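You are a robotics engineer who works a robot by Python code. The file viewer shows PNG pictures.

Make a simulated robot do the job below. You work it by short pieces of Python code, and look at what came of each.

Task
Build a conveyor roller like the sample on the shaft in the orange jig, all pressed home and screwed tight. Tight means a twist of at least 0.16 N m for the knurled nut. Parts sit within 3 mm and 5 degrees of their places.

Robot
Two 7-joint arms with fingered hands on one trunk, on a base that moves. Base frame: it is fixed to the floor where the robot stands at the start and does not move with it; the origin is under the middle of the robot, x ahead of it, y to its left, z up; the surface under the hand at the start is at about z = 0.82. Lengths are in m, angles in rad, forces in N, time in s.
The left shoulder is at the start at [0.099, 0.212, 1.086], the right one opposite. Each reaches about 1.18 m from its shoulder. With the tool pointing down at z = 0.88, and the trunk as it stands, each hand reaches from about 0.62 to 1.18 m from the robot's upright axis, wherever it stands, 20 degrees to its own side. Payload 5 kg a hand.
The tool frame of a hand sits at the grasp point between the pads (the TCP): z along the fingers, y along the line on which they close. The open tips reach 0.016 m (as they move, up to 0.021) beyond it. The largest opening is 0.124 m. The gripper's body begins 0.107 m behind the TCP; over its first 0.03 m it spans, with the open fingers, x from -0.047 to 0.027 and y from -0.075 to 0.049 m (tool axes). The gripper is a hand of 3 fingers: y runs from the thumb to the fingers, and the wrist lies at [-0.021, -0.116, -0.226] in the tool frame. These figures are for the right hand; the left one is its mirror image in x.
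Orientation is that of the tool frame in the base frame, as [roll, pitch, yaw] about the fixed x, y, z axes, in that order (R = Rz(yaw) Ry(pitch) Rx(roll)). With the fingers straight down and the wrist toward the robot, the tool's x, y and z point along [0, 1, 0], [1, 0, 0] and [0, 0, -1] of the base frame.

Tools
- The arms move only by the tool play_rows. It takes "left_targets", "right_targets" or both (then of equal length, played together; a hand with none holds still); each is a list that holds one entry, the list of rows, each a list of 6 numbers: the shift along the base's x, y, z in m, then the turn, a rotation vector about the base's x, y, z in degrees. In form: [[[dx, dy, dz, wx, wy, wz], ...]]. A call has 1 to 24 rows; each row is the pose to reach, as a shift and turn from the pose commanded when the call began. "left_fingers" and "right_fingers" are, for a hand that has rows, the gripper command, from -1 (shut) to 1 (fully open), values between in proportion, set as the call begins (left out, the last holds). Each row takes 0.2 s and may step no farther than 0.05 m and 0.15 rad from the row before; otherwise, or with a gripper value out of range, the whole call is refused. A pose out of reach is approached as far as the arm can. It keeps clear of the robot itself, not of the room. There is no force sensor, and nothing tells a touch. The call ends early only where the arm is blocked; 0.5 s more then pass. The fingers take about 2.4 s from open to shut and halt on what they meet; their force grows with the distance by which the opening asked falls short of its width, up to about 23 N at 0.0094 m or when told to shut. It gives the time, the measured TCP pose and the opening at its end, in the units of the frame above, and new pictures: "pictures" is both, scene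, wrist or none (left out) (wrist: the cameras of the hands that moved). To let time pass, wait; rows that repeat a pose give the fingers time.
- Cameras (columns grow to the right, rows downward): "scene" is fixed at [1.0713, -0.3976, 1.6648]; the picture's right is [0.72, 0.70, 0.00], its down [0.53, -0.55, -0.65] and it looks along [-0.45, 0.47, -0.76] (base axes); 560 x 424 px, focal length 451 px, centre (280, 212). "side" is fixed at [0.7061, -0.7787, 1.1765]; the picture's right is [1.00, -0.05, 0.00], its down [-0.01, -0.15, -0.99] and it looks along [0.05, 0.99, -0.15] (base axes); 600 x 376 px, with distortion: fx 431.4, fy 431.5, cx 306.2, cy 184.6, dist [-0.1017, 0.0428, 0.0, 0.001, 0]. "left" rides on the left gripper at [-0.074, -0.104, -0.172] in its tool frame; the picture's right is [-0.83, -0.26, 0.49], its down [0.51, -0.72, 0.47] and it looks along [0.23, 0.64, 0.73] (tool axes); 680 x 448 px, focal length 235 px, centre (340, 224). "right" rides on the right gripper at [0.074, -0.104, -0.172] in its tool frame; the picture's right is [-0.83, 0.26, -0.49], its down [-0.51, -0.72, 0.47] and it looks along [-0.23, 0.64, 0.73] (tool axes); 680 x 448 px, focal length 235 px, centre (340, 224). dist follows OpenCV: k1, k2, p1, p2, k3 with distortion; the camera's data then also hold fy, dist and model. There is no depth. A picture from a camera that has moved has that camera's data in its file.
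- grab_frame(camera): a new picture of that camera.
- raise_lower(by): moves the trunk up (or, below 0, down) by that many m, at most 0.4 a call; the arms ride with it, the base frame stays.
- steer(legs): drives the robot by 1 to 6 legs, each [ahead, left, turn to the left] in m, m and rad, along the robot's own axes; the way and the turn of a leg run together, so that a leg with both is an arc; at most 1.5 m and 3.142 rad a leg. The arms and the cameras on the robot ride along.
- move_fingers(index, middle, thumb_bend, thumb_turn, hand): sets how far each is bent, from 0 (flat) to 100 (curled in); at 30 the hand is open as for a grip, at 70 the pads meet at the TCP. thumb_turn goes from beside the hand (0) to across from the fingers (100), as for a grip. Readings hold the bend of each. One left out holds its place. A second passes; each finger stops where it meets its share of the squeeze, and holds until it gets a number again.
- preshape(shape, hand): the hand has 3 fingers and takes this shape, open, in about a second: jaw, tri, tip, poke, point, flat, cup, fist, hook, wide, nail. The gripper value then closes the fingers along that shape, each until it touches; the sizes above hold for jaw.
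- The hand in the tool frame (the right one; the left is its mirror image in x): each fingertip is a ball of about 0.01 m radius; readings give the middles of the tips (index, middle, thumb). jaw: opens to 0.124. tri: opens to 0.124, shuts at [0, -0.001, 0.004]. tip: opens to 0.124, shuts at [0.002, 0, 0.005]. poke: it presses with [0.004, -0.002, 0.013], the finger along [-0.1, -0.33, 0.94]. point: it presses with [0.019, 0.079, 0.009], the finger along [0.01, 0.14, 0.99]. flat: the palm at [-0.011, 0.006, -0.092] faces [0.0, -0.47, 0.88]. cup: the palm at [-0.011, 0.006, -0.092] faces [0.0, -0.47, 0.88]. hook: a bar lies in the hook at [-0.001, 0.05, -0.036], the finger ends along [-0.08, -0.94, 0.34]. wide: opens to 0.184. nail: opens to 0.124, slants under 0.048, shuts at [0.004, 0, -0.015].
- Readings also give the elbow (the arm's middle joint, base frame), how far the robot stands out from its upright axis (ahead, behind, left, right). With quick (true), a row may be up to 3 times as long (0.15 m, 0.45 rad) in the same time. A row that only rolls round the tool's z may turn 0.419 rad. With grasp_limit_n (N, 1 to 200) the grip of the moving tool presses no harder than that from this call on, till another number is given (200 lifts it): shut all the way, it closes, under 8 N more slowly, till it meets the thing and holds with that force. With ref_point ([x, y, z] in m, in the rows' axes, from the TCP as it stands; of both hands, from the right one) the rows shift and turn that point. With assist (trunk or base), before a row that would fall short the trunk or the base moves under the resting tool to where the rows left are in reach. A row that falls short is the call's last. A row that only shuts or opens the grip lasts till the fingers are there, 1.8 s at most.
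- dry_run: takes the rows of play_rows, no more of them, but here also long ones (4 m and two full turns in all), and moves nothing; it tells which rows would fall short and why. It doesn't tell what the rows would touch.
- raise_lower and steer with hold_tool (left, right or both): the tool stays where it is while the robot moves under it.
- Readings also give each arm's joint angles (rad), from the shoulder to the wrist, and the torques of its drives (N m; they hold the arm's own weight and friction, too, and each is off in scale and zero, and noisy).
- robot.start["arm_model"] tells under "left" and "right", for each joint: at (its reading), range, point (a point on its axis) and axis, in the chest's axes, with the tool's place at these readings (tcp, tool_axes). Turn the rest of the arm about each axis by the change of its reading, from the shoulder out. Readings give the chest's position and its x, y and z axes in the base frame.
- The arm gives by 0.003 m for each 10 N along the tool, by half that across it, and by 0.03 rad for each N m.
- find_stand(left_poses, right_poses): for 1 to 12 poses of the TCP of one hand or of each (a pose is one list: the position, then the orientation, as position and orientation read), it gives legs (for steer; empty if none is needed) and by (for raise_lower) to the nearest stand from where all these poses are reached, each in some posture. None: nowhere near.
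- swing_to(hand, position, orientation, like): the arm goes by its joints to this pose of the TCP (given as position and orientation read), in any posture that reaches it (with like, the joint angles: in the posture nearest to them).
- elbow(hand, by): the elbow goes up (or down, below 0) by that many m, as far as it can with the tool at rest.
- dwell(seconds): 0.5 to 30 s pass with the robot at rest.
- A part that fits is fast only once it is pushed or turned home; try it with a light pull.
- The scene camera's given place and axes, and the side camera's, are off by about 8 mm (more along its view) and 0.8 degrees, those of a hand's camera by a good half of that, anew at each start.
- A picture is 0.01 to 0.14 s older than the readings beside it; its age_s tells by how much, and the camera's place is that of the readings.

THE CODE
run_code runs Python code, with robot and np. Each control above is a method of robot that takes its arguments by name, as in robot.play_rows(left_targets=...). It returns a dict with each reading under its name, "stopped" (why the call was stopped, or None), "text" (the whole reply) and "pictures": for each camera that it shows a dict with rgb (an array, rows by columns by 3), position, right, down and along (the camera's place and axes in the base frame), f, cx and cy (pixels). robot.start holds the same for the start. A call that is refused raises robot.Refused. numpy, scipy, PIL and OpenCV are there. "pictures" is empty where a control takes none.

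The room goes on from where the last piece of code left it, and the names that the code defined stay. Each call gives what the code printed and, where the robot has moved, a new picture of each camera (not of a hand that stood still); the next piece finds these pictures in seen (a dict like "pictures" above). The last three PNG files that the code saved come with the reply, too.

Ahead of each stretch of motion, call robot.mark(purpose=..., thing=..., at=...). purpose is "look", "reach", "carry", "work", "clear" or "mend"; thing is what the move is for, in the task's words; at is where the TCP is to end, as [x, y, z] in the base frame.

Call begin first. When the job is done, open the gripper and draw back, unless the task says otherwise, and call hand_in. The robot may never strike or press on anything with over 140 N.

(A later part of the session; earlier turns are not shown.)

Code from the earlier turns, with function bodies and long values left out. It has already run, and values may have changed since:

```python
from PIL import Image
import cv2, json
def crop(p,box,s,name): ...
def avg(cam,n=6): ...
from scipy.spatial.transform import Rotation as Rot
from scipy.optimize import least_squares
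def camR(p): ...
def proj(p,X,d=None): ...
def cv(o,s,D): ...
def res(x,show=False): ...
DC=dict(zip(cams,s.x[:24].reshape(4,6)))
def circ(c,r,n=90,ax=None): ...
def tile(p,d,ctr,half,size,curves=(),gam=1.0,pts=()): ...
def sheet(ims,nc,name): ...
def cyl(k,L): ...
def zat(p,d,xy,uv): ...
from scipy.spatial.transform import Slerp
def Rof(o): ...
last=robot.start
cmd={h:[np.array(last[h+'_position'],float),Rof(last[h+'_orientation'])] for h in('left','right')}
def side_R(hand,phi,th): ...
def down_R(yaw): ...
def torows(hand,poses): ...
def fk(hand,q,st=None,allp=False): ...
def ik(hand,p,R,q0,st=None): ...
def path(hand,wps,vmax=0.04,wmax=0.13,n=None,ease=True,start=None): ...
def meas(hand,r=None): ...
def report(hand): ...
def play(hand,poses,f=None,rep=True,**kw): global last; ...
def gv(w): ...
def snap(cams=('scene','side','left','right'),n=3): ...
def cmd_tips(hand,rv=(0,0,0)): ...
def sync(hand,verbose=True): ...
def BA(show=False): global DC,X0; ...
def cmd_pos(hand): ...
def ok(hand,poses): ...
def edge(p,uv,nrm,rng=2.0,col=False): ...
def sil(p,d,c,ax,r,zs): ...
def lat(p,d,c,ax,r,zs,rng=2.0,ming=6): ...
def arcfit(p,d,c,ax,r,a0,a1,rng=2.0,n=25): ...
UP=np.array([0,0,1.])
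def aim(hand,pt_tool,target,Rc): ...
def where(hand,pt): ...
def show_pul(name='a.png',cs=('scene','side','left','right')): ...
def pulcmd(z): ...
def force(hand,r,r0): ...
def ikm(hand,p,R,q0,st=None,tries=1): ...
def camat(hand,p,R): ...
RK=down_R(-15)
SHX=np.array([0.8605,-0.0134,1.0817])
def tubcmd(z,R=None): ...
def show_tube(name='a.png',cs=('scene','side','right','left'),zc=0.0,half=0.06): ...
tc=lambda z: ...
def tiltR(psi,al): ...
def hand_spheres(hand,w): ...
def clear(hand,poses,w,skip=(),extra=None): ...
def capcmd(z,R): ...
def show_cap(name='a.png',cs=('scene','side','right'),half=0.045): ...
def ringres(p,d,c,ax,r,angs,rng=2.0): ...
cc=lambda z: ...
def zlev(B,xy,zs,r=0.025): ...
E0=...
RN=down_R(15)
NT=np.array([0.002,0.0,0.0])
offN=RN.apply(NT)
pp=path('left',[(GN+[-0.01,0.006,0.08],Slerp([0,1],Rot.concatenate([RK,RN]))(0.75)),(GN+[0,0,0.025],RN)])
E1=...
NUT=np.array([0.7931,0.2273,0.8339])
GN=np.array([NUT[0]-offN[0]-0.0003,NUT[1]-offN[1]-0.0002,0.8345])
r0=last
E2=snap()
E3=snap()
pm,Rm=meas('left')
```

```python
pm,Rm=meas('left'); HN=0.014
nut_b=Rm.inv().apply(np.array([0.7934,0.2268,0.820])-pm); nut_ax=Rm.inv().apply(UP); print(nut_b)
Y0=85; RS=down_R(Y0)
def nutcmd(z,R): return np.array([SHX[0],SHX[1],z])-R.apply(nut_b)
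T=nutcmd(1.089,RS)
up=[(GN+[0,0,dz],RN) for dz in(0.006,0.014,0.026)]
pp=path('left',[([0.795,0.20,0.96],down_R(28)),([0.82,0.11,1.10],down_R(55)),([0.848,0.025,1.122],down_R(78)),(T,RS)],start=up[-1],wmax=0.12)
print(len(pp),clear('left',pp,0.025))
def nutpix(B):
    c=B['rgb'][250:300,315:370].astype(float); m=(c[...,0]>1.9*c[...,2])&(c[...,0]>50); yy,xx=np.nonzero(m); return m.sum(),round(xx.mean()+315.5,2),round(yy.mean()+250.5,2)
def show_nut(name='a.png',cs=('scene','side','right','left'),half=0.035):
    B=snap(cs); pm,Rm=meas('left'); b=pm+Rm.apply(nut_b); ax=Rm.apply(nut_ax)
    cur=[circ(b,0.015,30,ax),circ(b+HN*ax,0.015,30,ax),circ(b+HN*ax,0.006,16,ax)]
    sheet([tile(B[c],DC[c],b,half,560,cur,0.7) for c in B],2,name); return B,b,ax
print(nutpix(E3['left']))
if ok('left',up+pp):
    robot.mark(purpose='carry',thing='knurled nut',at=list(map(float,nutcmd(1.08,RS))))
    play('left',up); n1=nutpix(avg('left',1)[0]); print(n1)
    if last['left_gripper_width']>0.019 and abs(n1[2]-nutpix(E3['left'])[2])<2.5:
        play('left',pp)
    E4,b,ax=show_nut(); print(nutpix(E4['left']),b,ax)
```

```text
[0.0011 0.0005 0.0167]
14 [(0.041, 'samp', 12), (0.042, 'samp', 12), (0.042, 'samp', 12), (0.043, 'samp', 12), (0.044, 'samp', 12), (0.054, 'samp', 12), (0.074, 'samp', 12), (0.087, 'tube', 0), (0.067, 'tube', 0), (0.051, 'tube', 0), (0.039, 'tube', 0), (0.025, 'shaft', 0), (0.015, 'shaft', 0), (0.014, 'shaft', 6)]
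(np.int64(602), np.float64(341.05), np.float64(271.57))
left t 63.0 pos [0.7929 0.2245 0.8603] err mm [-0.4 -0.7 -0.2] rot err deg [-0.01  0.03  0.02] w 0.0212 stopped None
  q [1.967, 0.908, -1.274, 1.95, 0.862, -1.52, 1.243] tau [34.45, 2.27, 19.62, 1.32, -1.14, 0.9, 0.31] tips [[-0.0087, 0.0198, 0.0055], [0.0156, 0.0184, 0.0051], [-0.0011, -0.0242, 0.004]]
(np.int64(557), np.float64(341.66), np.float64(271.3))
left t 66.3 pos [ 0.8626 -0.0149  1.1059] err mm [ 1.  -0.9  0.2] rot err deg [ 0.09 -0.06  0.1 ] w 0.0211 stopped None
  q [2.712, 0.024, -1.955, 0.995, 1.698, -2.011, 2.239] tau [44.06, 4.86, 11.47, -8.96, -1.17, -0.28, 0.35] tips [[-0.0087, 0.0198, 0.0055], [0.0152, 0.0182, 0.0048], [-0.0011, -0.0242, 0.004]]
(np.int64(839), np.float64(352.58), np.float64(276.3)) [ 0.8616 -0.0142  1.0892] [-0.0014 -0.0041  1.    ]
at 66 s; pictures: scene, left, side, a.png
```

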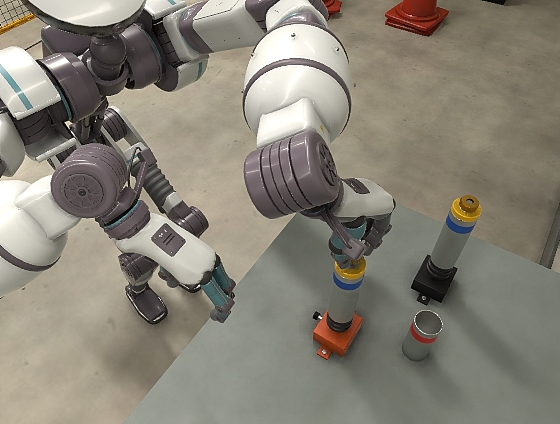

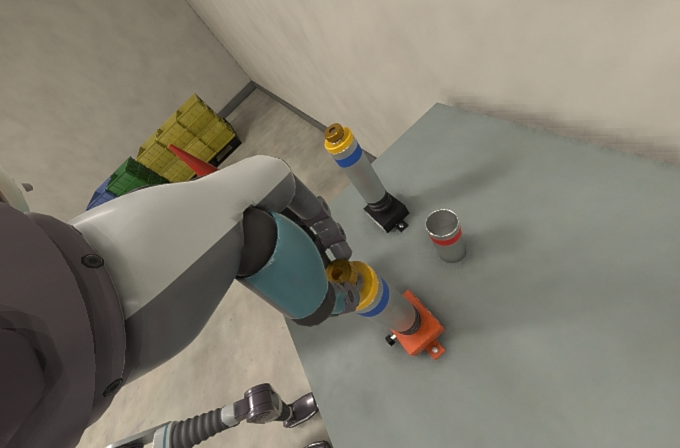

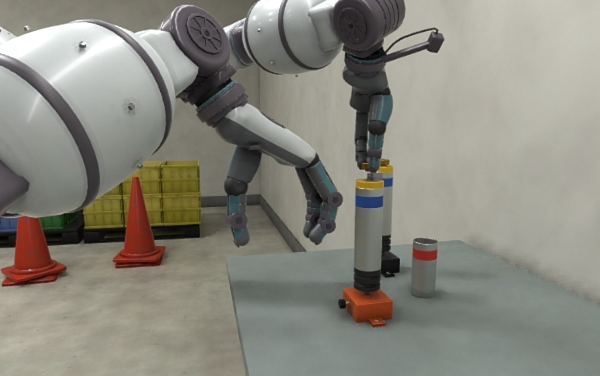

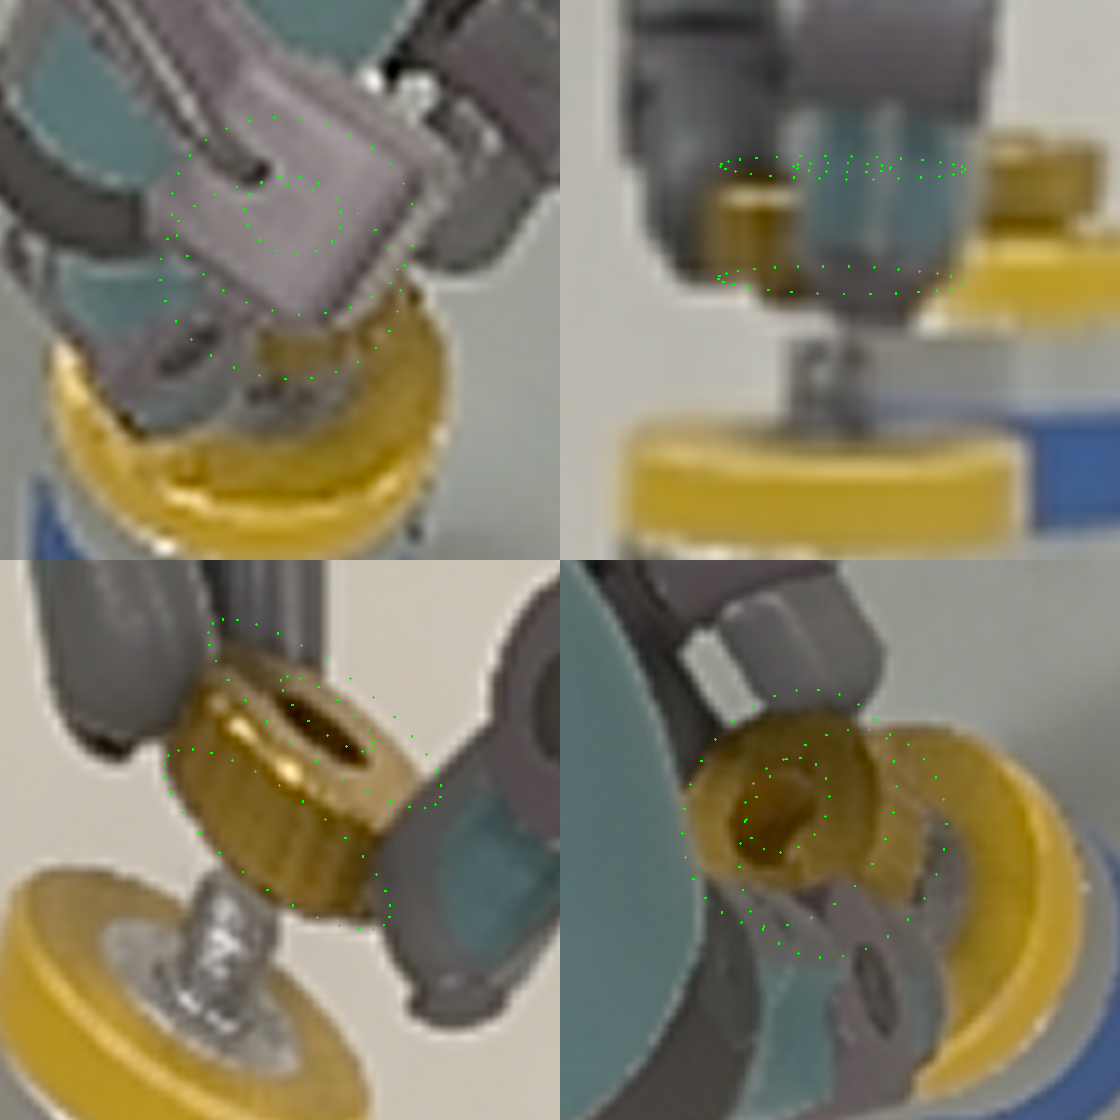

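```python
B=E4
print('right nut',lat(B['right'],DC['right'],b,ax,0.016,np.linspace(0.001,0.006,5),rng=3))
print('right tube',lat(B['right'],DC['right'],SHX,UP,0.025,np.linspace(-0.022,-0.016,5),rng=3),lat(B['right'],DC['right'],SHX,UP,0.0058,np.linspace(-0.008,-0.004,5),rng=2))
def hole(p,d,c0,a0,r,rng=2.5,angs=np.arange(0,360,10)):
    q=ringres(p,d,c0,a0,r,angs,rng); return cv2.fitEllipse(q.astype(np.float32))
print(hole(B['right'],DC['right'],b+0.012*ax,ax,0.006),proj(B['right'],[b+0.012*ax,b+0.014*ax],DC['right']))
def big(p,box,gam=0.6,size=600): return Image.fromarray((255*(p['rgb']/255.)**gam).astype(np.uint8)).crop(box).resize((size,size),Image.BICUBIC)
u=proj(B['right'],SHX,DC['right'])[0].astype(int); print(u)
sheet([big(E2['left'],(315,245,375,305)),big(E3['left'],(315,245,375,305)),big(E4['left'],(315,245,375,305)),big(B['right'],(u[0]-30,u[1]-35,u[0]+30,u[1]+25),0.8),big(E0['right'],(u[0]-30,u[1]-35,u[0]+30,u[1]+25),0.8),big(B['side'],(350,150,390,190),0.7)],3,'a.png')
```

```text
right nut {'dirn': array([ 0.47, -0.88]), 'shift': np.float64(0.58), 'dr': np.float64(-0.11), 'e': (np.float64(-0.69), np.float64(0.46))}
right tube {'dirn': array([ 0.48, -0.88]), 'shift': np.float64(-0.67), 'dr': np.float64(-0.36), 'e': (np.float64(0.31), np.float64(-1.04))} {'dirn': array([ 0.48, -0.88]), 'shift': np.float64(-0.43), 'dr': np.float64(-0.43), 'e': (np.float64(0.0), np.float64(-0.86))}
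((313.4803161621094, 20.913949966430664), (3.5396153926849365, 12.559882164001465), 127.12452697753906) [[313.4419  21.1005]
 [314.224   19.0448]]
[305  39]
at 66 s; pictures: a.png
```

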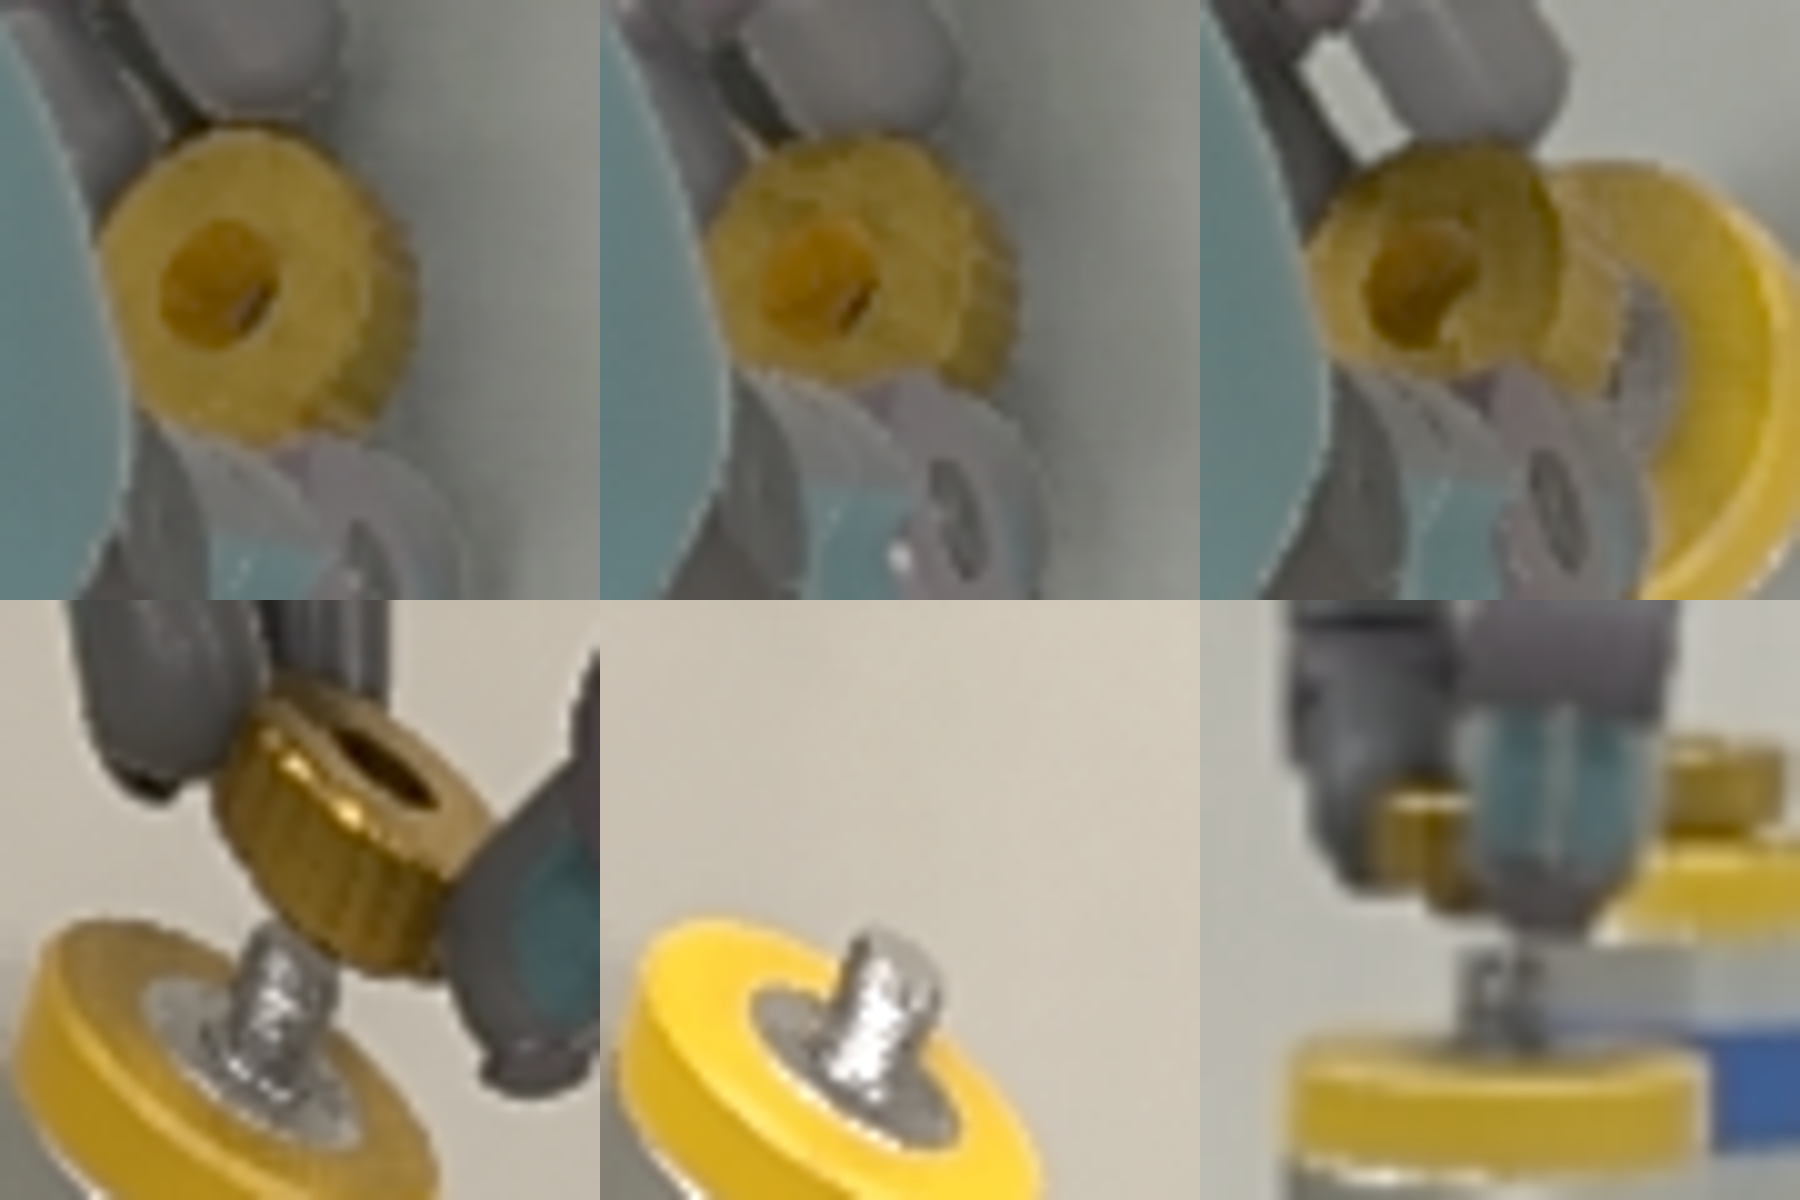

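```python
print('side nut',lat(B['side'],DC['side'],b,ax,0.016,np.linspace(0.003,0.008,5),rng=2),'shaft',lat(B['side'],DC['side'],SHX,UP,0.006,np.linspace(-0.008,-0.003,5),rng=1.5),'cap',lat(B['side'],DC['side'],SHX,UP,0.025,np.linspace(-0.021,-0.016,5),rng=1.5))
print('side tube',lat(B['side'],DC['side'],SHX,UP,0.025,np.linspace(-0.1,-0.07,5),rng=1.5))
print('left band',arcfit(B['left'],DC['left'],[*SHX[:2],1.0433],UP,0.025,0,88),arcfit(B['left'],DC['left'],[*SHX[:2],1.0238],UP,0.025,0,88))
print('left tube sil',lat(B['left'],DC['left'],SHX,UP,0.025,np.linspace(-0.12,-0.08,8),rng=2.5),lat(B['left'],DC['left'],SHX,UP,0.025,np.linspace(-0.055,-0.04,8),rng=2.5))
print('left nut',arcfit(B['left'],DC['left'],b+HN*ax,ax,0.006,0,350))
print('scene',arcfit(B['scene'],DC['scene'],b+0.002*ax,ax,0.016,-10,60))
u=np.array([b+0.014*ax,SHX])
cur=[circ([*SHX[:2],1.0695],0.025,40),circ([*SHX[:2],1.0433],0.025,40),circ([*SHX[:2],1.0238],0.025,40),circ([*SHX[:2],1.0695],0.013,30)]
sheet([tile(B['left'],DC['left'],SHX-[0,0,0.02],0.05,800,cur,0.7)],1,'a.png')
```

```text
side nut {'dirn': array([ 0.98, -0.2 ]), 'shift': np.float64(-0.97), 'dr': np.float64(-0.44), 'e': (np.float64(0.53), np.float64(-1.41))} shaft {'dirn': array([ 0.98, -0.2 ]), 'shift': np.float64(-0.09), 'dr': np.float64(-0.98), 'e': (np.float64(-0.89), np.float64(-1.06))} cap {'dirn': array([ 0.98, -0.2 ]), 'shift': np.float64(0.09), 'dr': np.float64(0.09), 'e': (np.float64(0.0), np.float64(0.18))}
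side tube {'dirn': array([ 0.98, -0.2 ]), 'shift': np.float64(-0.45), 'dr': np.float64(0.09), 'e': (np.float64(0.54), np.float64(-0.36))}
left band {'l': array([0.87, 0.5 ]), 'v': array([ 0.5 , -0.87]), 'x': array([-1.9 ,  2.42, -0.19]), 'n': 10, 'rms': np.float64(1.3)} {'l': array([0.87, 0.5 ]), 'v': array([ 0.5 , -0.87]), 'x': array([-1.95, -2.16,  0.01]), 'n': 3, 'rms': np.float64(0.07)}
left tube sil {'dirn': array([0.87, 0.5 ]), 'shift': np.float64(-1.51), 'dr': np.float64(-0.77), 'e': (np.float64(0.75), np.float64(-2.28))} {'dirn': array([0.87, 0.5 ]), 'shift': np.float64(-1.04), 'dr': np.float64(-1.04), 'e': (np.float64(0.0), np.float64(-2.09))}
left nut {'l': array([0.87, 0.5 ]), 'v': array([ 0.5 , -0.87]), 'x': array([-1.38, -1.38, -0.59]), 'n': 17, 'rms': np.float64(0.48)}
scene {'l': array([0.88, 0.48]), 'v': array([ 0.48, -0.88]), 'x': array([-3.75,  1.08,  0.  ]), 'n': 14, 'rms': np.float64(0.33)}
at 66 s; pictures: a.png
```

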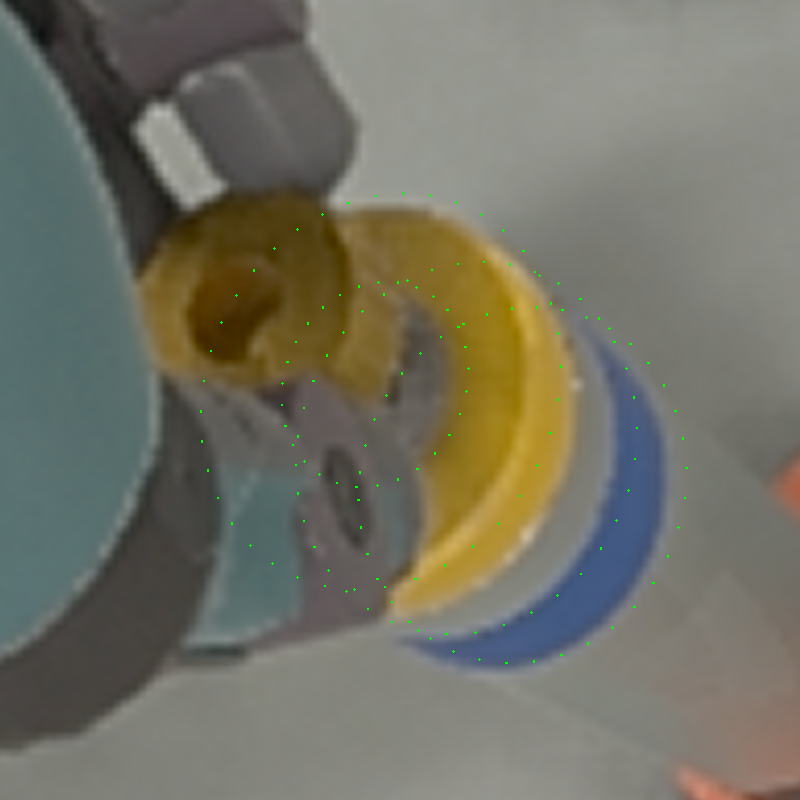

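```python
def back(p,d,uv,z):
    s=least_squares(lambda x: proj(p,[x[0],x[1],z],d)[0]-uv,[0.86,-0.013]); return s.x
zn=zat(B['side'],DC['side'],b[:2]+[-0.011,-0.011],150+(797-600)/15); print('nut top',zn)
c0=np.array([*SHX[:2],0])+np.array([0.87,0.5,0])*-0.002+np.array([0.5,-0.87,0])*-0.002
for z in(1.0433,1.0238):
    f=arcfit(B['left'],DC['left'],c0+[0,0,z],UP,0.025,-60,80,rng=1.5); print(f, c0[:2]+(f['l']*f['x'][0]+f['v']*f['x'][1])/1000)
for z in(zn,zn+0.001): print('nut left',back(B['left'],DC['left'],np.array([337.2,273.5]),z))
print('nut right',back(B['right'],DC['right'],np.array([313.48,20.91]),zn))
```

```text
nut top 1.101260919248317
{'l': array([0.86, 0.51]), 'v': array([ 0.51, -0.86]), 'x': array([-0.16,  0.53, -0.5 ]), 'n': 22, 'rms': np.float64(0.13)} [ 0.8579 -0.0132]
{'l': array([0.86, 0.51]), 'v': array([ 0.51, -0.86]), 'x': array([-0.22, -0.14,  0.03]), 'n': 25, 'rms': np.float64(0.09)} [ 0.8575 -0.0127]
nut left [ 0.8585 -0.0137]
nut left [ 0.8589 -0.0144]
nut right [ 0.8618 -0.0141]
at 66 s; pictures: none, as the robot has not moved
```

```python
pm,Rm=meas('left'); r0=last
CEN=cmd['left'][0]+RS.apply(nut_b)+[-0.0007,0.0012,0]; print(CEN)   # commanded place of the nut's axis
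nb=nut_b.copy(); nb[2]=0
def npose(yaw,z): 
    R=down_R(yaw); o=R.apply(nb); return (np.array([CEN[0]-o[0],CEN[1]-o[1],z]),R)
z0=cmd['left'][0][2]
play('left',[npose(Y0,z0-0.002),npose(Y0,z0-0.005),npose(Y0,z0-0.008),npose(Y0,z0-0.010)]); print(force('left',last,r0))
E5,b,ax=show_nut()
def look_nut(B,name='b.png'):
    u=proj(B['right'],SHX,DC['right'])[0].astype(int)
    sheet([big(B['left'],(315,245,375,305)),big(B['right'],(u[0]-30,u[1]-35,u[0]+30,u[1]+25),0.8),big(B['side'],(350,155,390,195),0.7)],3,name)
look_nut(E5,'a.png')
```

```text
[ 0.8598 -0.0122  1.089 ]
left t 67.2 pos [ 0.8621 -0.0133  1.0964] err mm [ 1.2 -0.5  0.7] rot err deg [ 0.09 -0.07 -0.02] w 0.0219 stopped None
  q [2.704, 0.035, -1.953, 1.018, 1.693, -2.002, 2.255] tau [41.11, 3.0, 11.15, -8.33, -0.66, -0.48, 0.23] tips [[-0.0087, 0.0198, 0.0055], [0.0152, 0.0182, 0.0048], [0.0003, -0.0224, 0.0032]]
[-1.54 -0.31 -2.85  0.13  0.03  0.02]
at 67 s; pictures: scene, left, side, a.png
```

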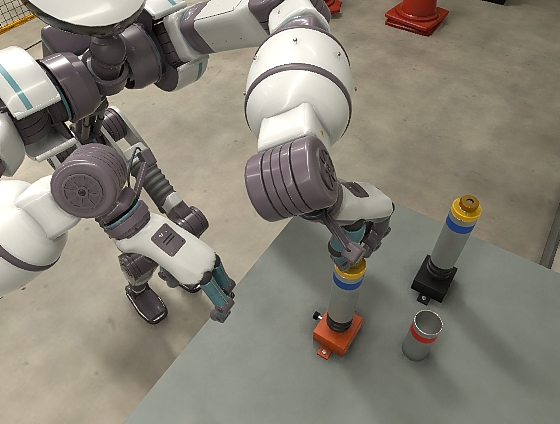

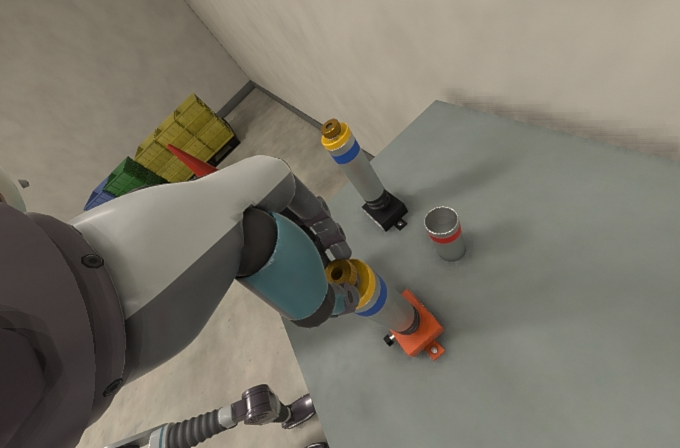

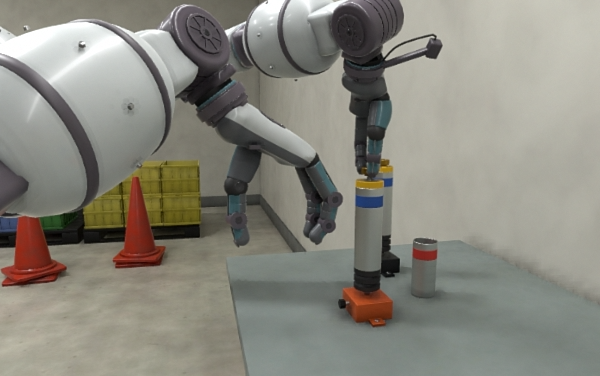

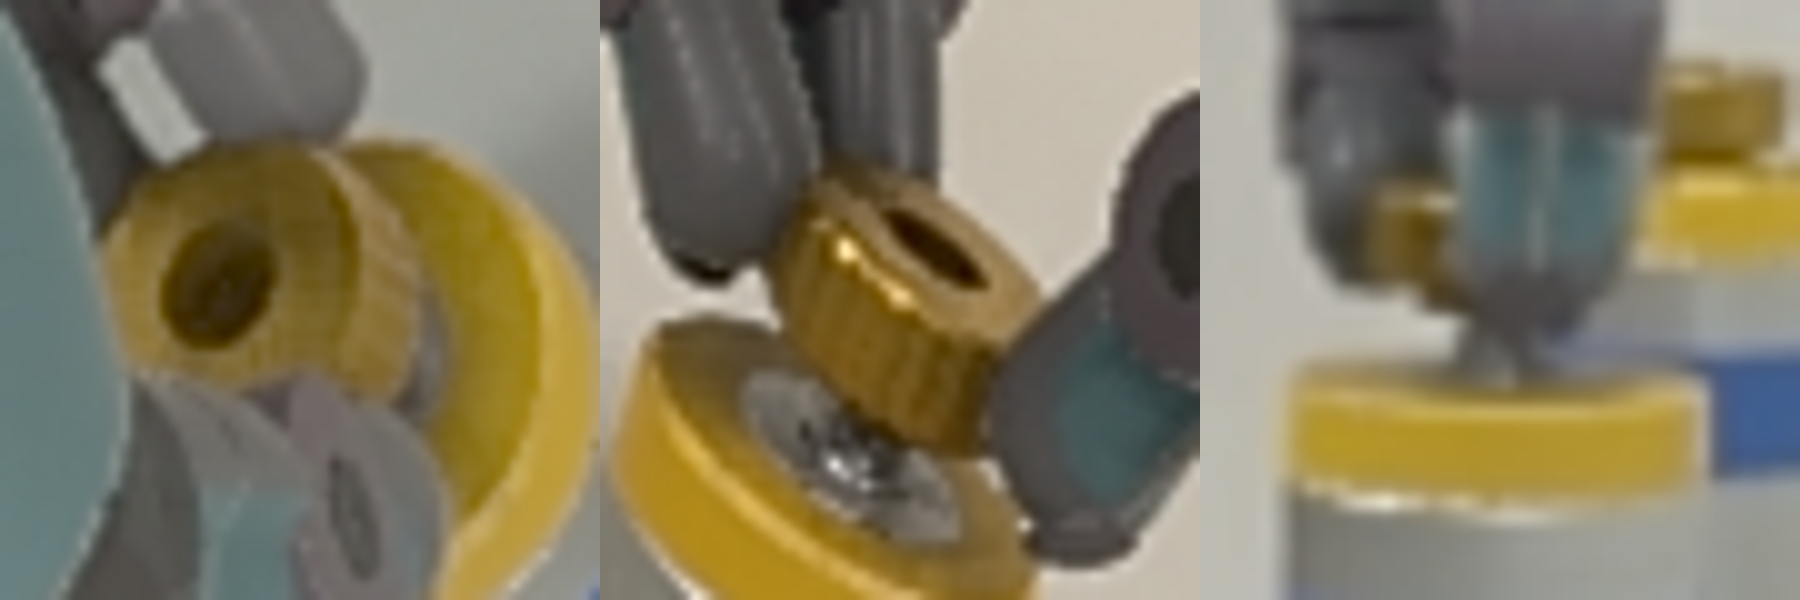

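```python
robot.mark(purpose='work',thing='knurled nut',at=list(map(float,npose(Y0,1.087)[0])))
play('left',[npose(Y0,z0-0.012),npose(Y0,z0-0.0135)]); print(force('left',last,r0))
E6=snap(); look_nut(E6,'a.png')
def nut_h(B):
    """height of the nut's top face from its hole in the right camera, relative to the cap there"""
    p=B['right']; out=[]
    g=p['rgb'].astype(float).sum(2); u=proj(p,[*SHX[:2],1.09],DC['right'])[0]
    x0,y0=int(u[0])-12,int(u[1])-14; w=g[y0:y0+26,x0:x0+26]; R_=p['rgb'][y0:y0+26,x0:x0+26].astype(float)
    m=((w<95)&(R_[...,0]>1.5*R_[...,2])).astype(np.uint8); n,lab,st,ce=cv2.connectedComponentsWithStats(m)
    return [(st[i,4],(ce[i]+[x0+.5,y0+.5]).round(2),round(zat(p,DC['right'],SHX,ce[i][1]+y0+.5),4)) for i in range(1,n) if st[i,4]>6]
for Bq in(E4,E5,E6): print(nut_h(Bq))
```

```text
left t 67.8 pos [ 0.8617 -0.0132  1.0959] err mm [ 0.8 -0.4  3.7] rot err deg [ 0.13 -0.24 -0.08] w 0.0227 stopped None
  q [2.704, 0.037, -1.951, 1.021, 1.691, -2.0, 2.26] tau [37.99, 2.75, 10.75, -6.22, 0.6, -1.04, -0.12] tips [[-0.0087, 0.0198, 0.0055], [0.0152, 0.0182, 0.0048], [0.0003, -0.0224, 0.0032]]
[-6.1   0.23 -7.07  0.02  0.09 -0.06]
[(np.int32(8), array([298.25,  19.  ]), np.float64(1.1026)), (np.int32(26), array([313.15,  20.58]), np.float64(1.1011)), (np.int32(11), array([317.95,  35.14]), np.float64(1.0863))]
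[(np.int32(28), array([308.5,  29. ]), np.float64(1.0922))]
[(np.int32(26), array([308.54,  29.27]), np.float64(1.0922))]
at 68 s; pictures: scene, side, a.png
```

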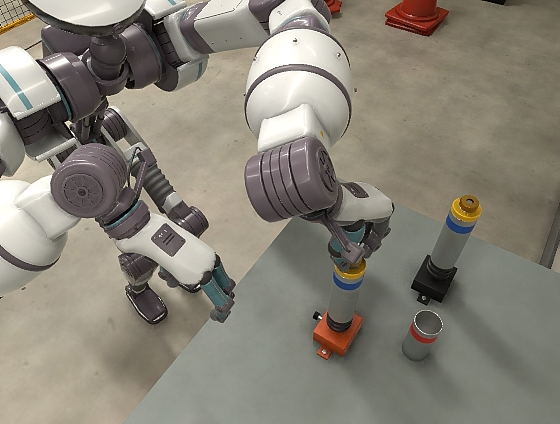

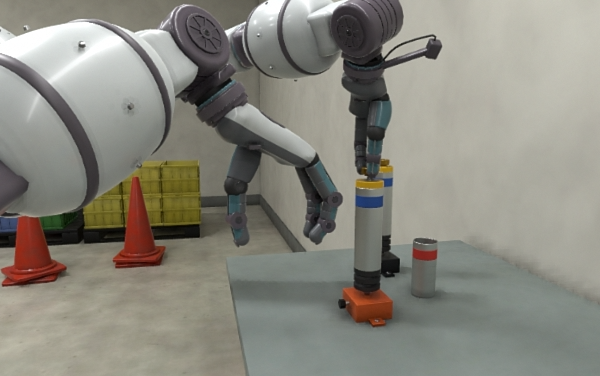

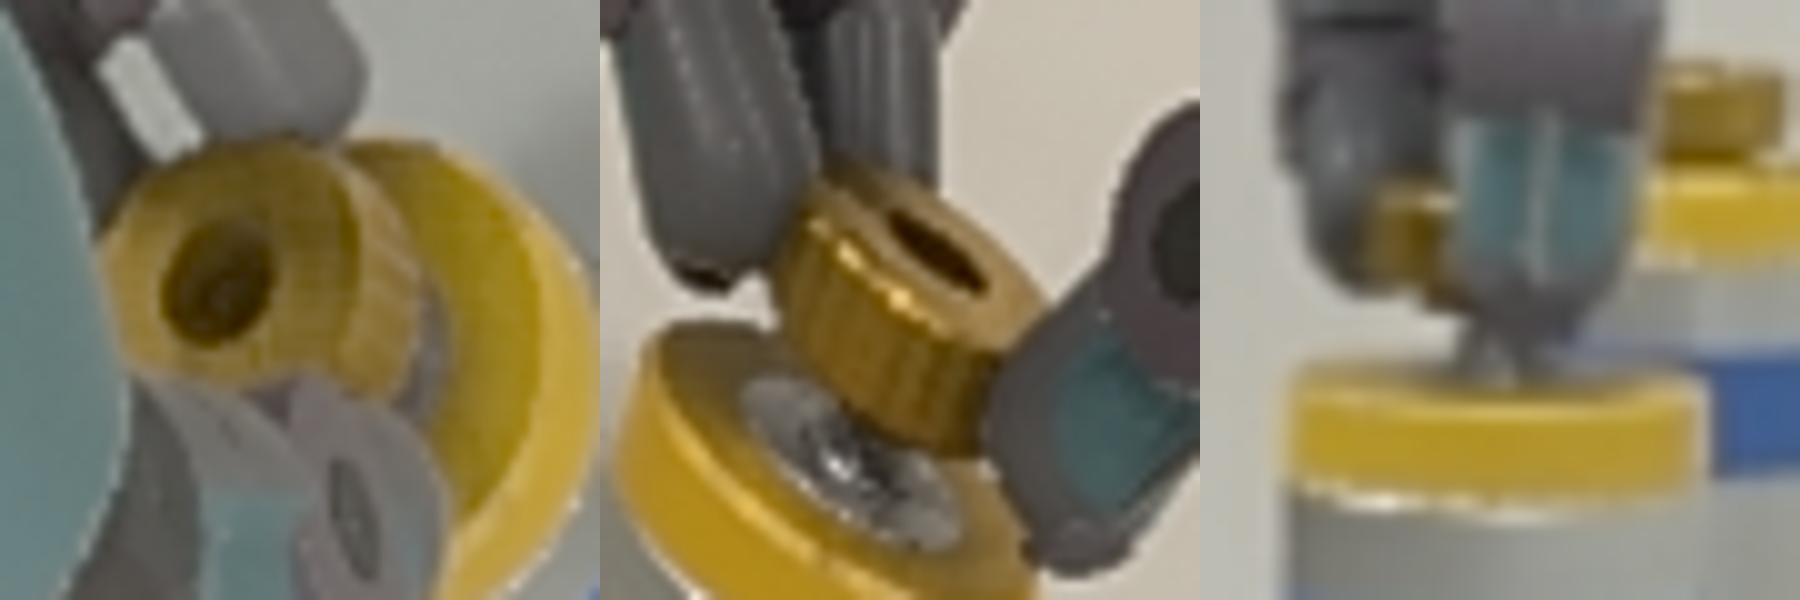

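```python
CEN=np.array([0.8603,-0.0130]); nb=np.array([0.0012,0.0001,0])
Y1=-115
def stroke(y0,y1,za,zb,n=24):
    return [npose(y0+(y1-y0)*t,za+(zb-za)*t) for t in np.arange(1,n+1)/n]
pp=stroke(Y0,Y1,1.0932,1.0922)
if ok('left',pp):
    play('left',pp); print(last['text'])
    E7=snap(); look_nut(E7,'a.png'); print(nut_h(E7))
```

```text
left hand would fall short: row 22, 23, 24 (row 22: joint 3, 6 at its end (1 is at the shoulder); short by 0.002 m and 2.548 rad; another posture of the arm reaches the last pose; with assist the robot looks for a place from which the rows are in reach)
left fingertips at the last pose, as now bent (base frame): [[0.843, -0.027, 1.087], [0.865, -0.035, 1.087], [0.869, 0.009, 1.089]]
at 68 s; pictures: scene, side
```

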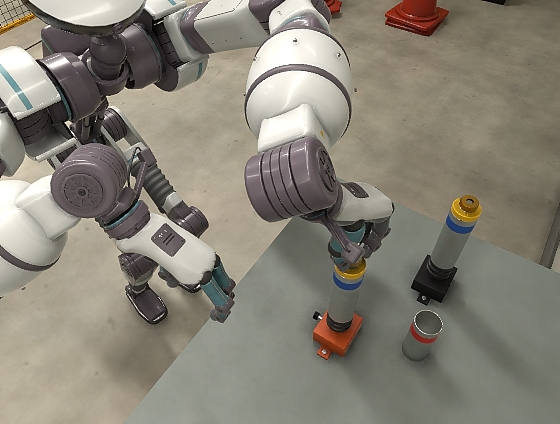

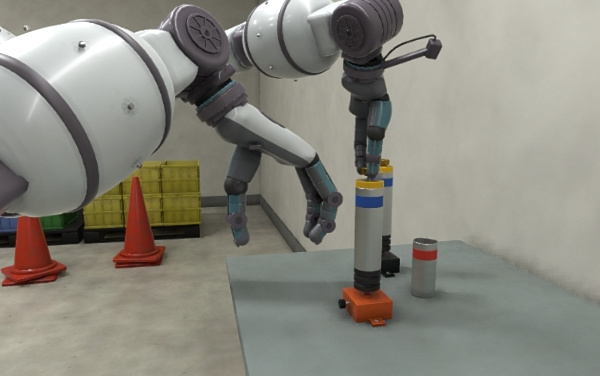

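```python
def torows(hand,poses):
    p0,R0=cmd[hand]; out=[]; prev=np.zeros(3)
    for p,R in poses:
        v=(R*R0.inv()).as_rotvec(); n=np.linalg.norm(v)
        if n>1e-6:
            alt=v-2*np.pi*v/n
            if np.linalg.norm(alt-prev)<np.linalg.norm(v-prev): v=alt
        prev=v; out.append([*map(float,p-p0),*map(float,np.degrees(v))])
    return out
print(np.array(torows('left',pp))[-4:])
if ok('left',pp):
    play('left',pp); print(last['text'])
    E7=snap(); look_nut(E7,'a.png'); print(nut_h(E7))
```

```text
[[  -0.0018   -0.0001    0.0001    0.        0.     -175.    ]
 [  -0.0017    0.0001    0.0001    0.        0.     -183.3333]
 [  -0.0017    0.0003    0.        0.        0.     -191.6667]
 [  -0.0016    0.0004    0.        0.        0.     -200.    ]]
left t 73.0 pos [ 0.859  -0.0106  1.0939] err mm [-0.3  1.8  1.7] rot err deg [-0.19  0.09 -0.1 ] w 0.0226 stopped None
  q [2.353, 0.241, -1.288, 0.841, 2.121, -1.738, -1.234] tau [45.08, -2.08, 11.71, 0.05, 0.51, 0.99, 0.14] tips [[-0.0074, 0.0202, 0.0039], [0.0152, 0.0182, 0.0048], [0.0003, -0.0224, 0.0032]]
time: 73.0
left_position: [0.859, -0.0106, 1.0939]
left_orientation: [3.138, 0.0, -0.438]
left_gripper_width: 0.0226
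left_shape: jaw
left_bend: [64.0, 65.0, 61.0, 100.0]
left_fingertips: [[-0.0074, 0.0202, 0.0039], [0.0152, 0.0182, 0.0048], [0.0003, -0.0224, 0.0032]]
left_joint angles: [2.353, 0.241, -1.288, 0.841, 2.121, -1.738, -1.234]
left_joint torques: [45.08, -2.08, 11.71, 0.05, 0.51, 0.99, 0.14]
left_elbow: [0.5651, 0.2904, 1.1738]
right_position: [0.6989, -0.2107, 1.0307]
right_orientation: [3.138, 0.002, 1.833]
right_gripper_width: 0.075
right_shape: jaw
right_bend: [46.0, 45.0, 46.0, 99.0]
right_fingertips: [[0.0091, 0.0472, 0.0048], [-0.0155, 0.0476, 0.0051], [0.0001, -0.0485, 0.0024]]
right_joint angles: [2.03, 1.004, -0.981, 2.094, -1.881, 1.538, -2.403]
right_joint torques: [30.64, 3.32, 15.35, -1.94, -0.94, -1.43, -0.17]
right_elbow: [0.3793, -0.5986, 1.0645]
left joints allow a turn about the tool's z of: [0.349, -4.014]
trunk travel left (down, up): [-0.275, 0.288]
robot x, y, heading: [-0.0005, 0.0021, -0.0]
stands out: [0.99, 0.297, 0.384, 0.691]
chest position: [0.0822, 0.0014, 1.1048]
chest axes: [[0.8107, 0.0001, -0.5854], [-0.0002, 1.0, -0.0002], [0.5854, 0.0003, 0.8107]]
[]
at 73 s; pictures: scene, left, side, a.png
```

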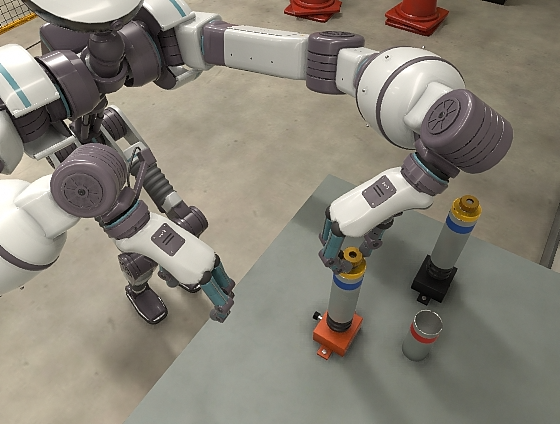

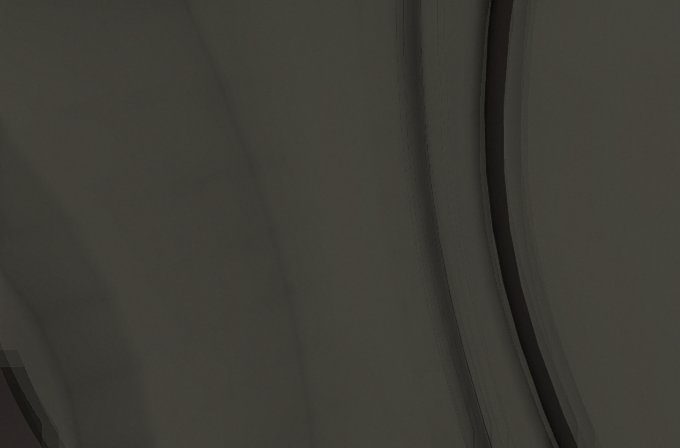

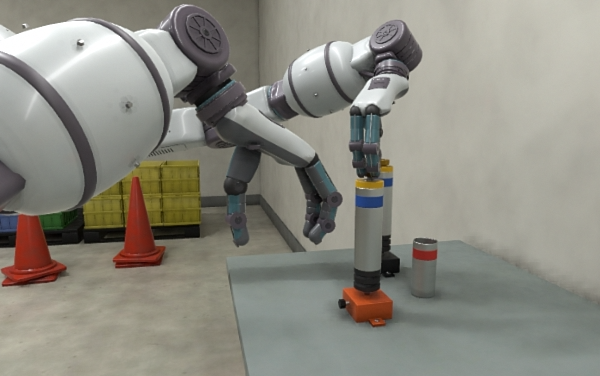

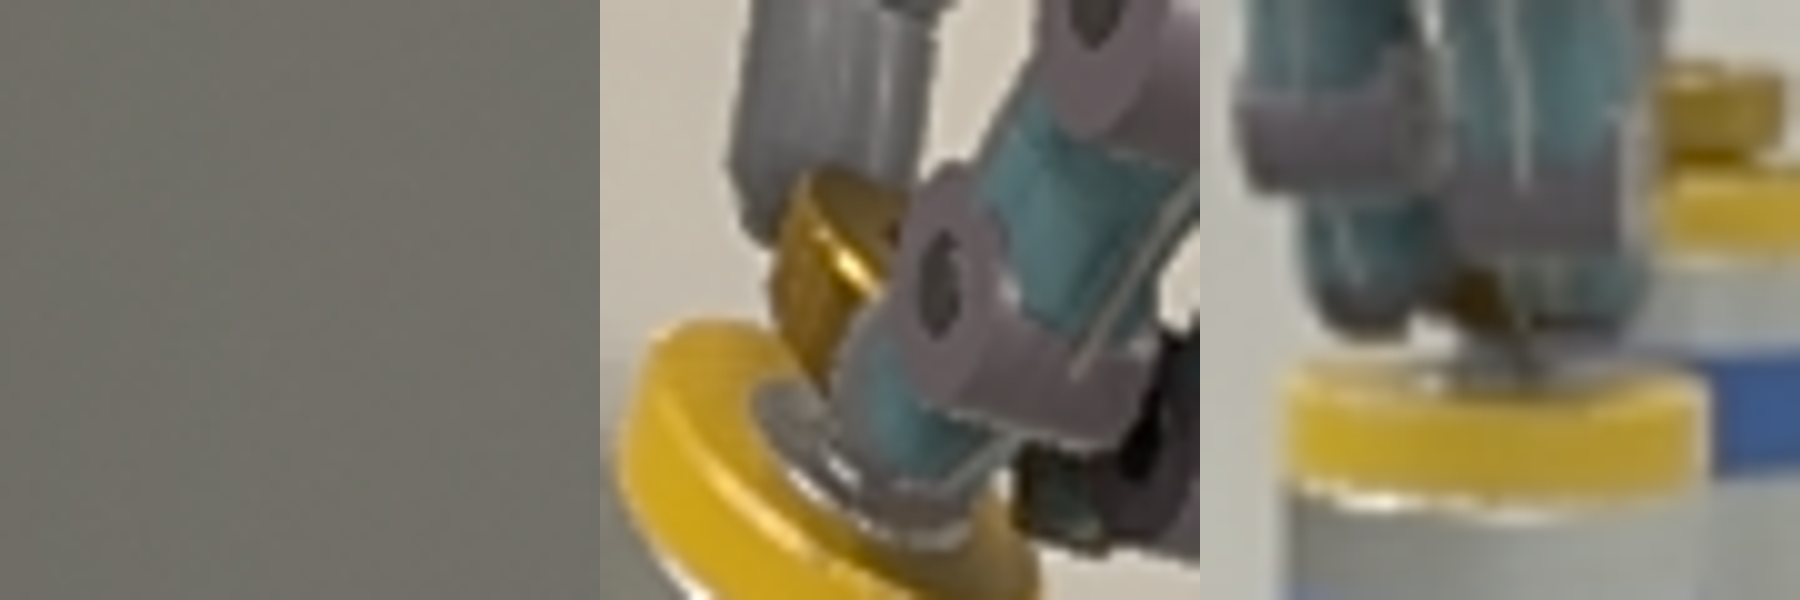

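```python
q=np.array(last['left_joint angles'])
for yaw in range(-115,90,10):
    p,R=npose(yaw,1.09); q,e=ik('left',p,R,q); _,_,pts,axs=fk('left',q,allp=True)
    cam=p+R.apply([-0.076,-0.11,-0.18]); a=-axs[4] if (pts[5]-pts[4])@axs[4]<0 else axs[4]
    d=cam-pts[5]; al=-(d@a); print(yaw,q.round(2),round(e,2),'along',al.round(3),'radial',np.linalg.norm(d+al*a).round(3))
sheet([big(Bq['scene'],(325,235,385,295),0.8) for Bq in(E0,E7)]+[big(E7['side'],(240,10,440,210),0.8)],3,'a.png')
```

```text
-115 [ 2.35  0.24 -1.29  0.85  2.12 -1.73 -1.23] 0.0 along 0.104 radial 0.026
-105 [ 2.34  0.3  -1.3   0.96  2.09 -1.61 -1.05] 0.0 along 0.097 radial 0.046
-95 [ 2.35  0.36 -1.32  1.06  2.05 -1.5  -0.87] 0.0 along 0.086 radial 0.065
-85 [ 2.36  0.4  -1.34  1.15  2.   -1.4  -0.68] 0.0 along 0.071 radial 0.081
-75 [ 2.37  0.44 -1.37  1.24  1.93 -1.3  -0.48] 0.0 along 0.052 radial 0.094
-65 [ 2.4   0.48 -1.41  1.31  1.85 -1.23 -0.27] 0.0 along 0.032 radial 0.103
-55 [ 2.43  0.5  -1.46  1.38  1.76 -1.18 -0.04] 0.0 along 0.01 radial 0.107
-45 [ 2.46  0.51 -1.5   1.44  1.66 -1.16  0.19] 0.0 along -0.012 radial 0.107
-35 [ 2.5   0.51 -1.55  1.48  1.57 -1.17  0.42] 0.0 along -0.033 radial 0.102
-25 [ 2.53  0.5  -1.58  1.51  1.48 -1.2   0.64] 0.0 along -0.052 radial 0.094
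-15 [ 2.56  0.48 -1.62  1.53  1.41 -1.25  0.85] 0.0 along -0.067 radial 0.084
-5 [ 2.58  0.45 -1.65  1.53  1.37 -1.33  1.04] 0.0 along -0.08 radial 0.072
5 [ 2.6   0.42 -1.68  1.52  1.34 -1.41  1.22] 0.0 along -0.089 radial 0.061
15 [ 2.62  0.38 -1.7   1.5   1.33 -1.5   1.38] 0.0 along -0.094 radial 0.053
25 [ 2.63  0.33 -1.72  1.47  1.33 -1.59  1.53] 0.0 along -0.096 radial 0.049
35 [ 2.64  0.29 -1.74  1.42  1.35 -1.68  1.67] 0.0 along -0.094 radial 0.052
45 [ 2.64  0.24 -1.76  1.36  1.38 -1.77  1.8 ] 0.0 along -0.09 radial 0.059
55 [ 2.64  0.2  -1.77  1.29  1.41 -1.85  1.92] 0.0 along -0.084 radial 0.067
65 [ 2.63  0.15 -1.77  1.21  1.45 -1.94  2.04] 0.0 along -0.076 radial 0.076
75 [ 2.62  0.1  -1.79  1.12  1.5  -2.01  2.16] 0.0 along -0.068 radial 0.083
85 [ 2.67  0.04 -1.93  1.03  1.67 -2.01  2.27] 0.0 along -0.064 radial 0.087
at 73 s; pictures: a.png
```

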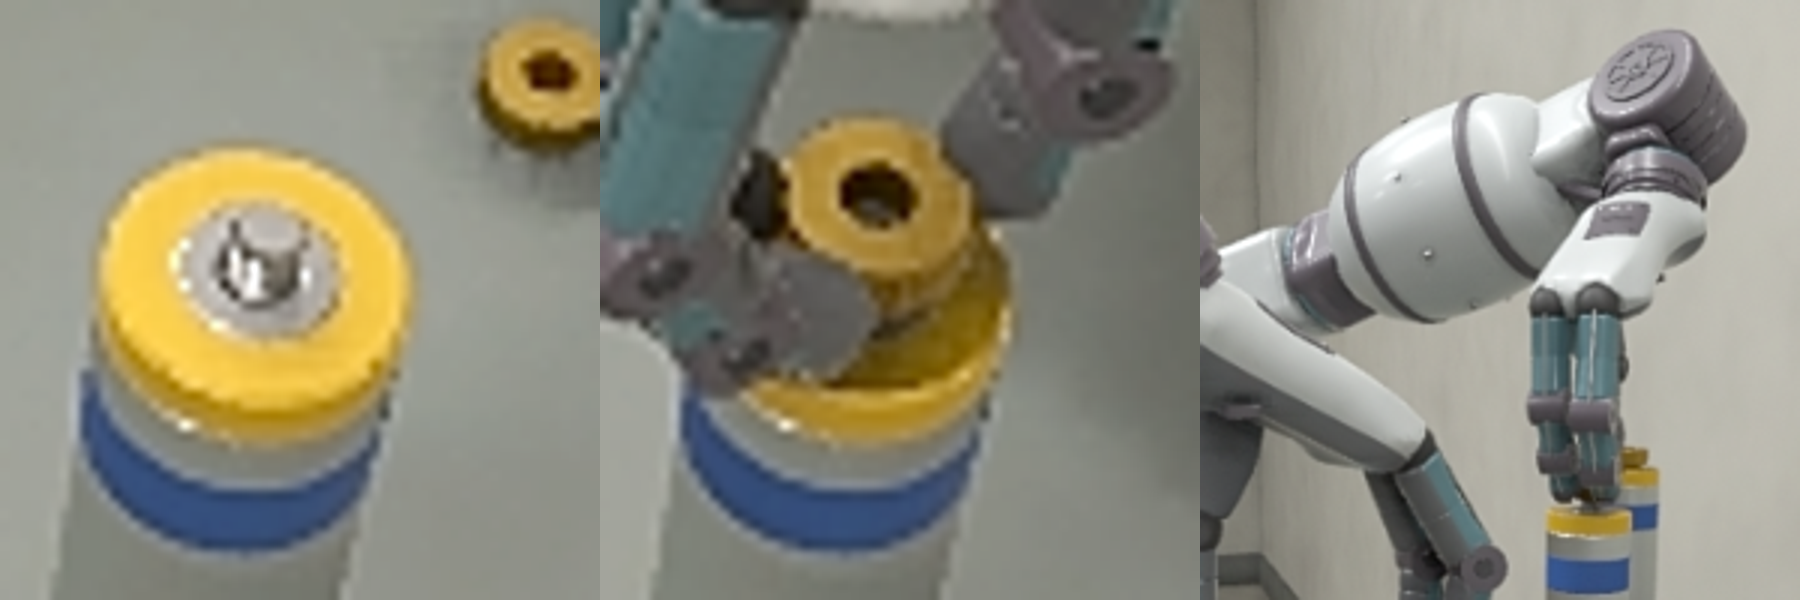

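```python
Y0,Y1=90,-85
def back_rows(y0,y1,z,n=11):
    w=np.ones(n); w[0]=0.6; w[-1]=0.35; w[-2]=0.75
    p=cmd['left'][0]
    return [(p.copy(),down_R(y0+(y1-y0)*t)) for t in np.cumsum(w)/w.sum()]
play('left',[tuple(cmd['left'])],f=gv(0.047))
pp=back_rows(-115,Y0,0,n=13)+[npose(Y0,1.0915)]
if last['left_gripper_width']>0.042 and ok('left',pp):
    play('left',pp)
    E8=snap(); look_nut(E8,'a.png'); print(nut_h(E8))
```

```text
left t 74.3 pos [ 0.8585 -0.0135  1.0913] err mm [-0.8 -1.1 -0.9] rot err deg [ 0.03 -0.01  0.19] w 0.0468 stopped None
  q [2.351, 0.241, -1.292, 0.841, 2.117, -1.738, -1.232] tau [47.52, -1.1, 13.84, 0.86, 1.16, 0.67, 0.3] tips [[-0.009, 0.0334, 0.0052], [0.016, 0.0332, 0.005], [0.0001, -0.0353, 0.0033]]
left t 77.6 pos [ 0.8624 -0.0133  1.0903] err mm [ 0.9 -0.2 -1.2] rot err deg [-0.09  0.06 -0.15] w 0.0473 stopped None
  q [2.688, 0.01, -1.99, 0.974, 1.747, -2.014, 2.32] tau [44.46, 3.86, 10.88, -8.58, -0.99, -0.41, 0.22] tips [[-0.009, 0.0334, 0.0052], [0.016, 0.0332, 0.005], [0.0, -0.0334, 0.0032]]
[(np.int32(21), array([307.93,  30.21]), np.float64(1.0901))]
at 78 s; pictures: scene, left, side, a.png
```

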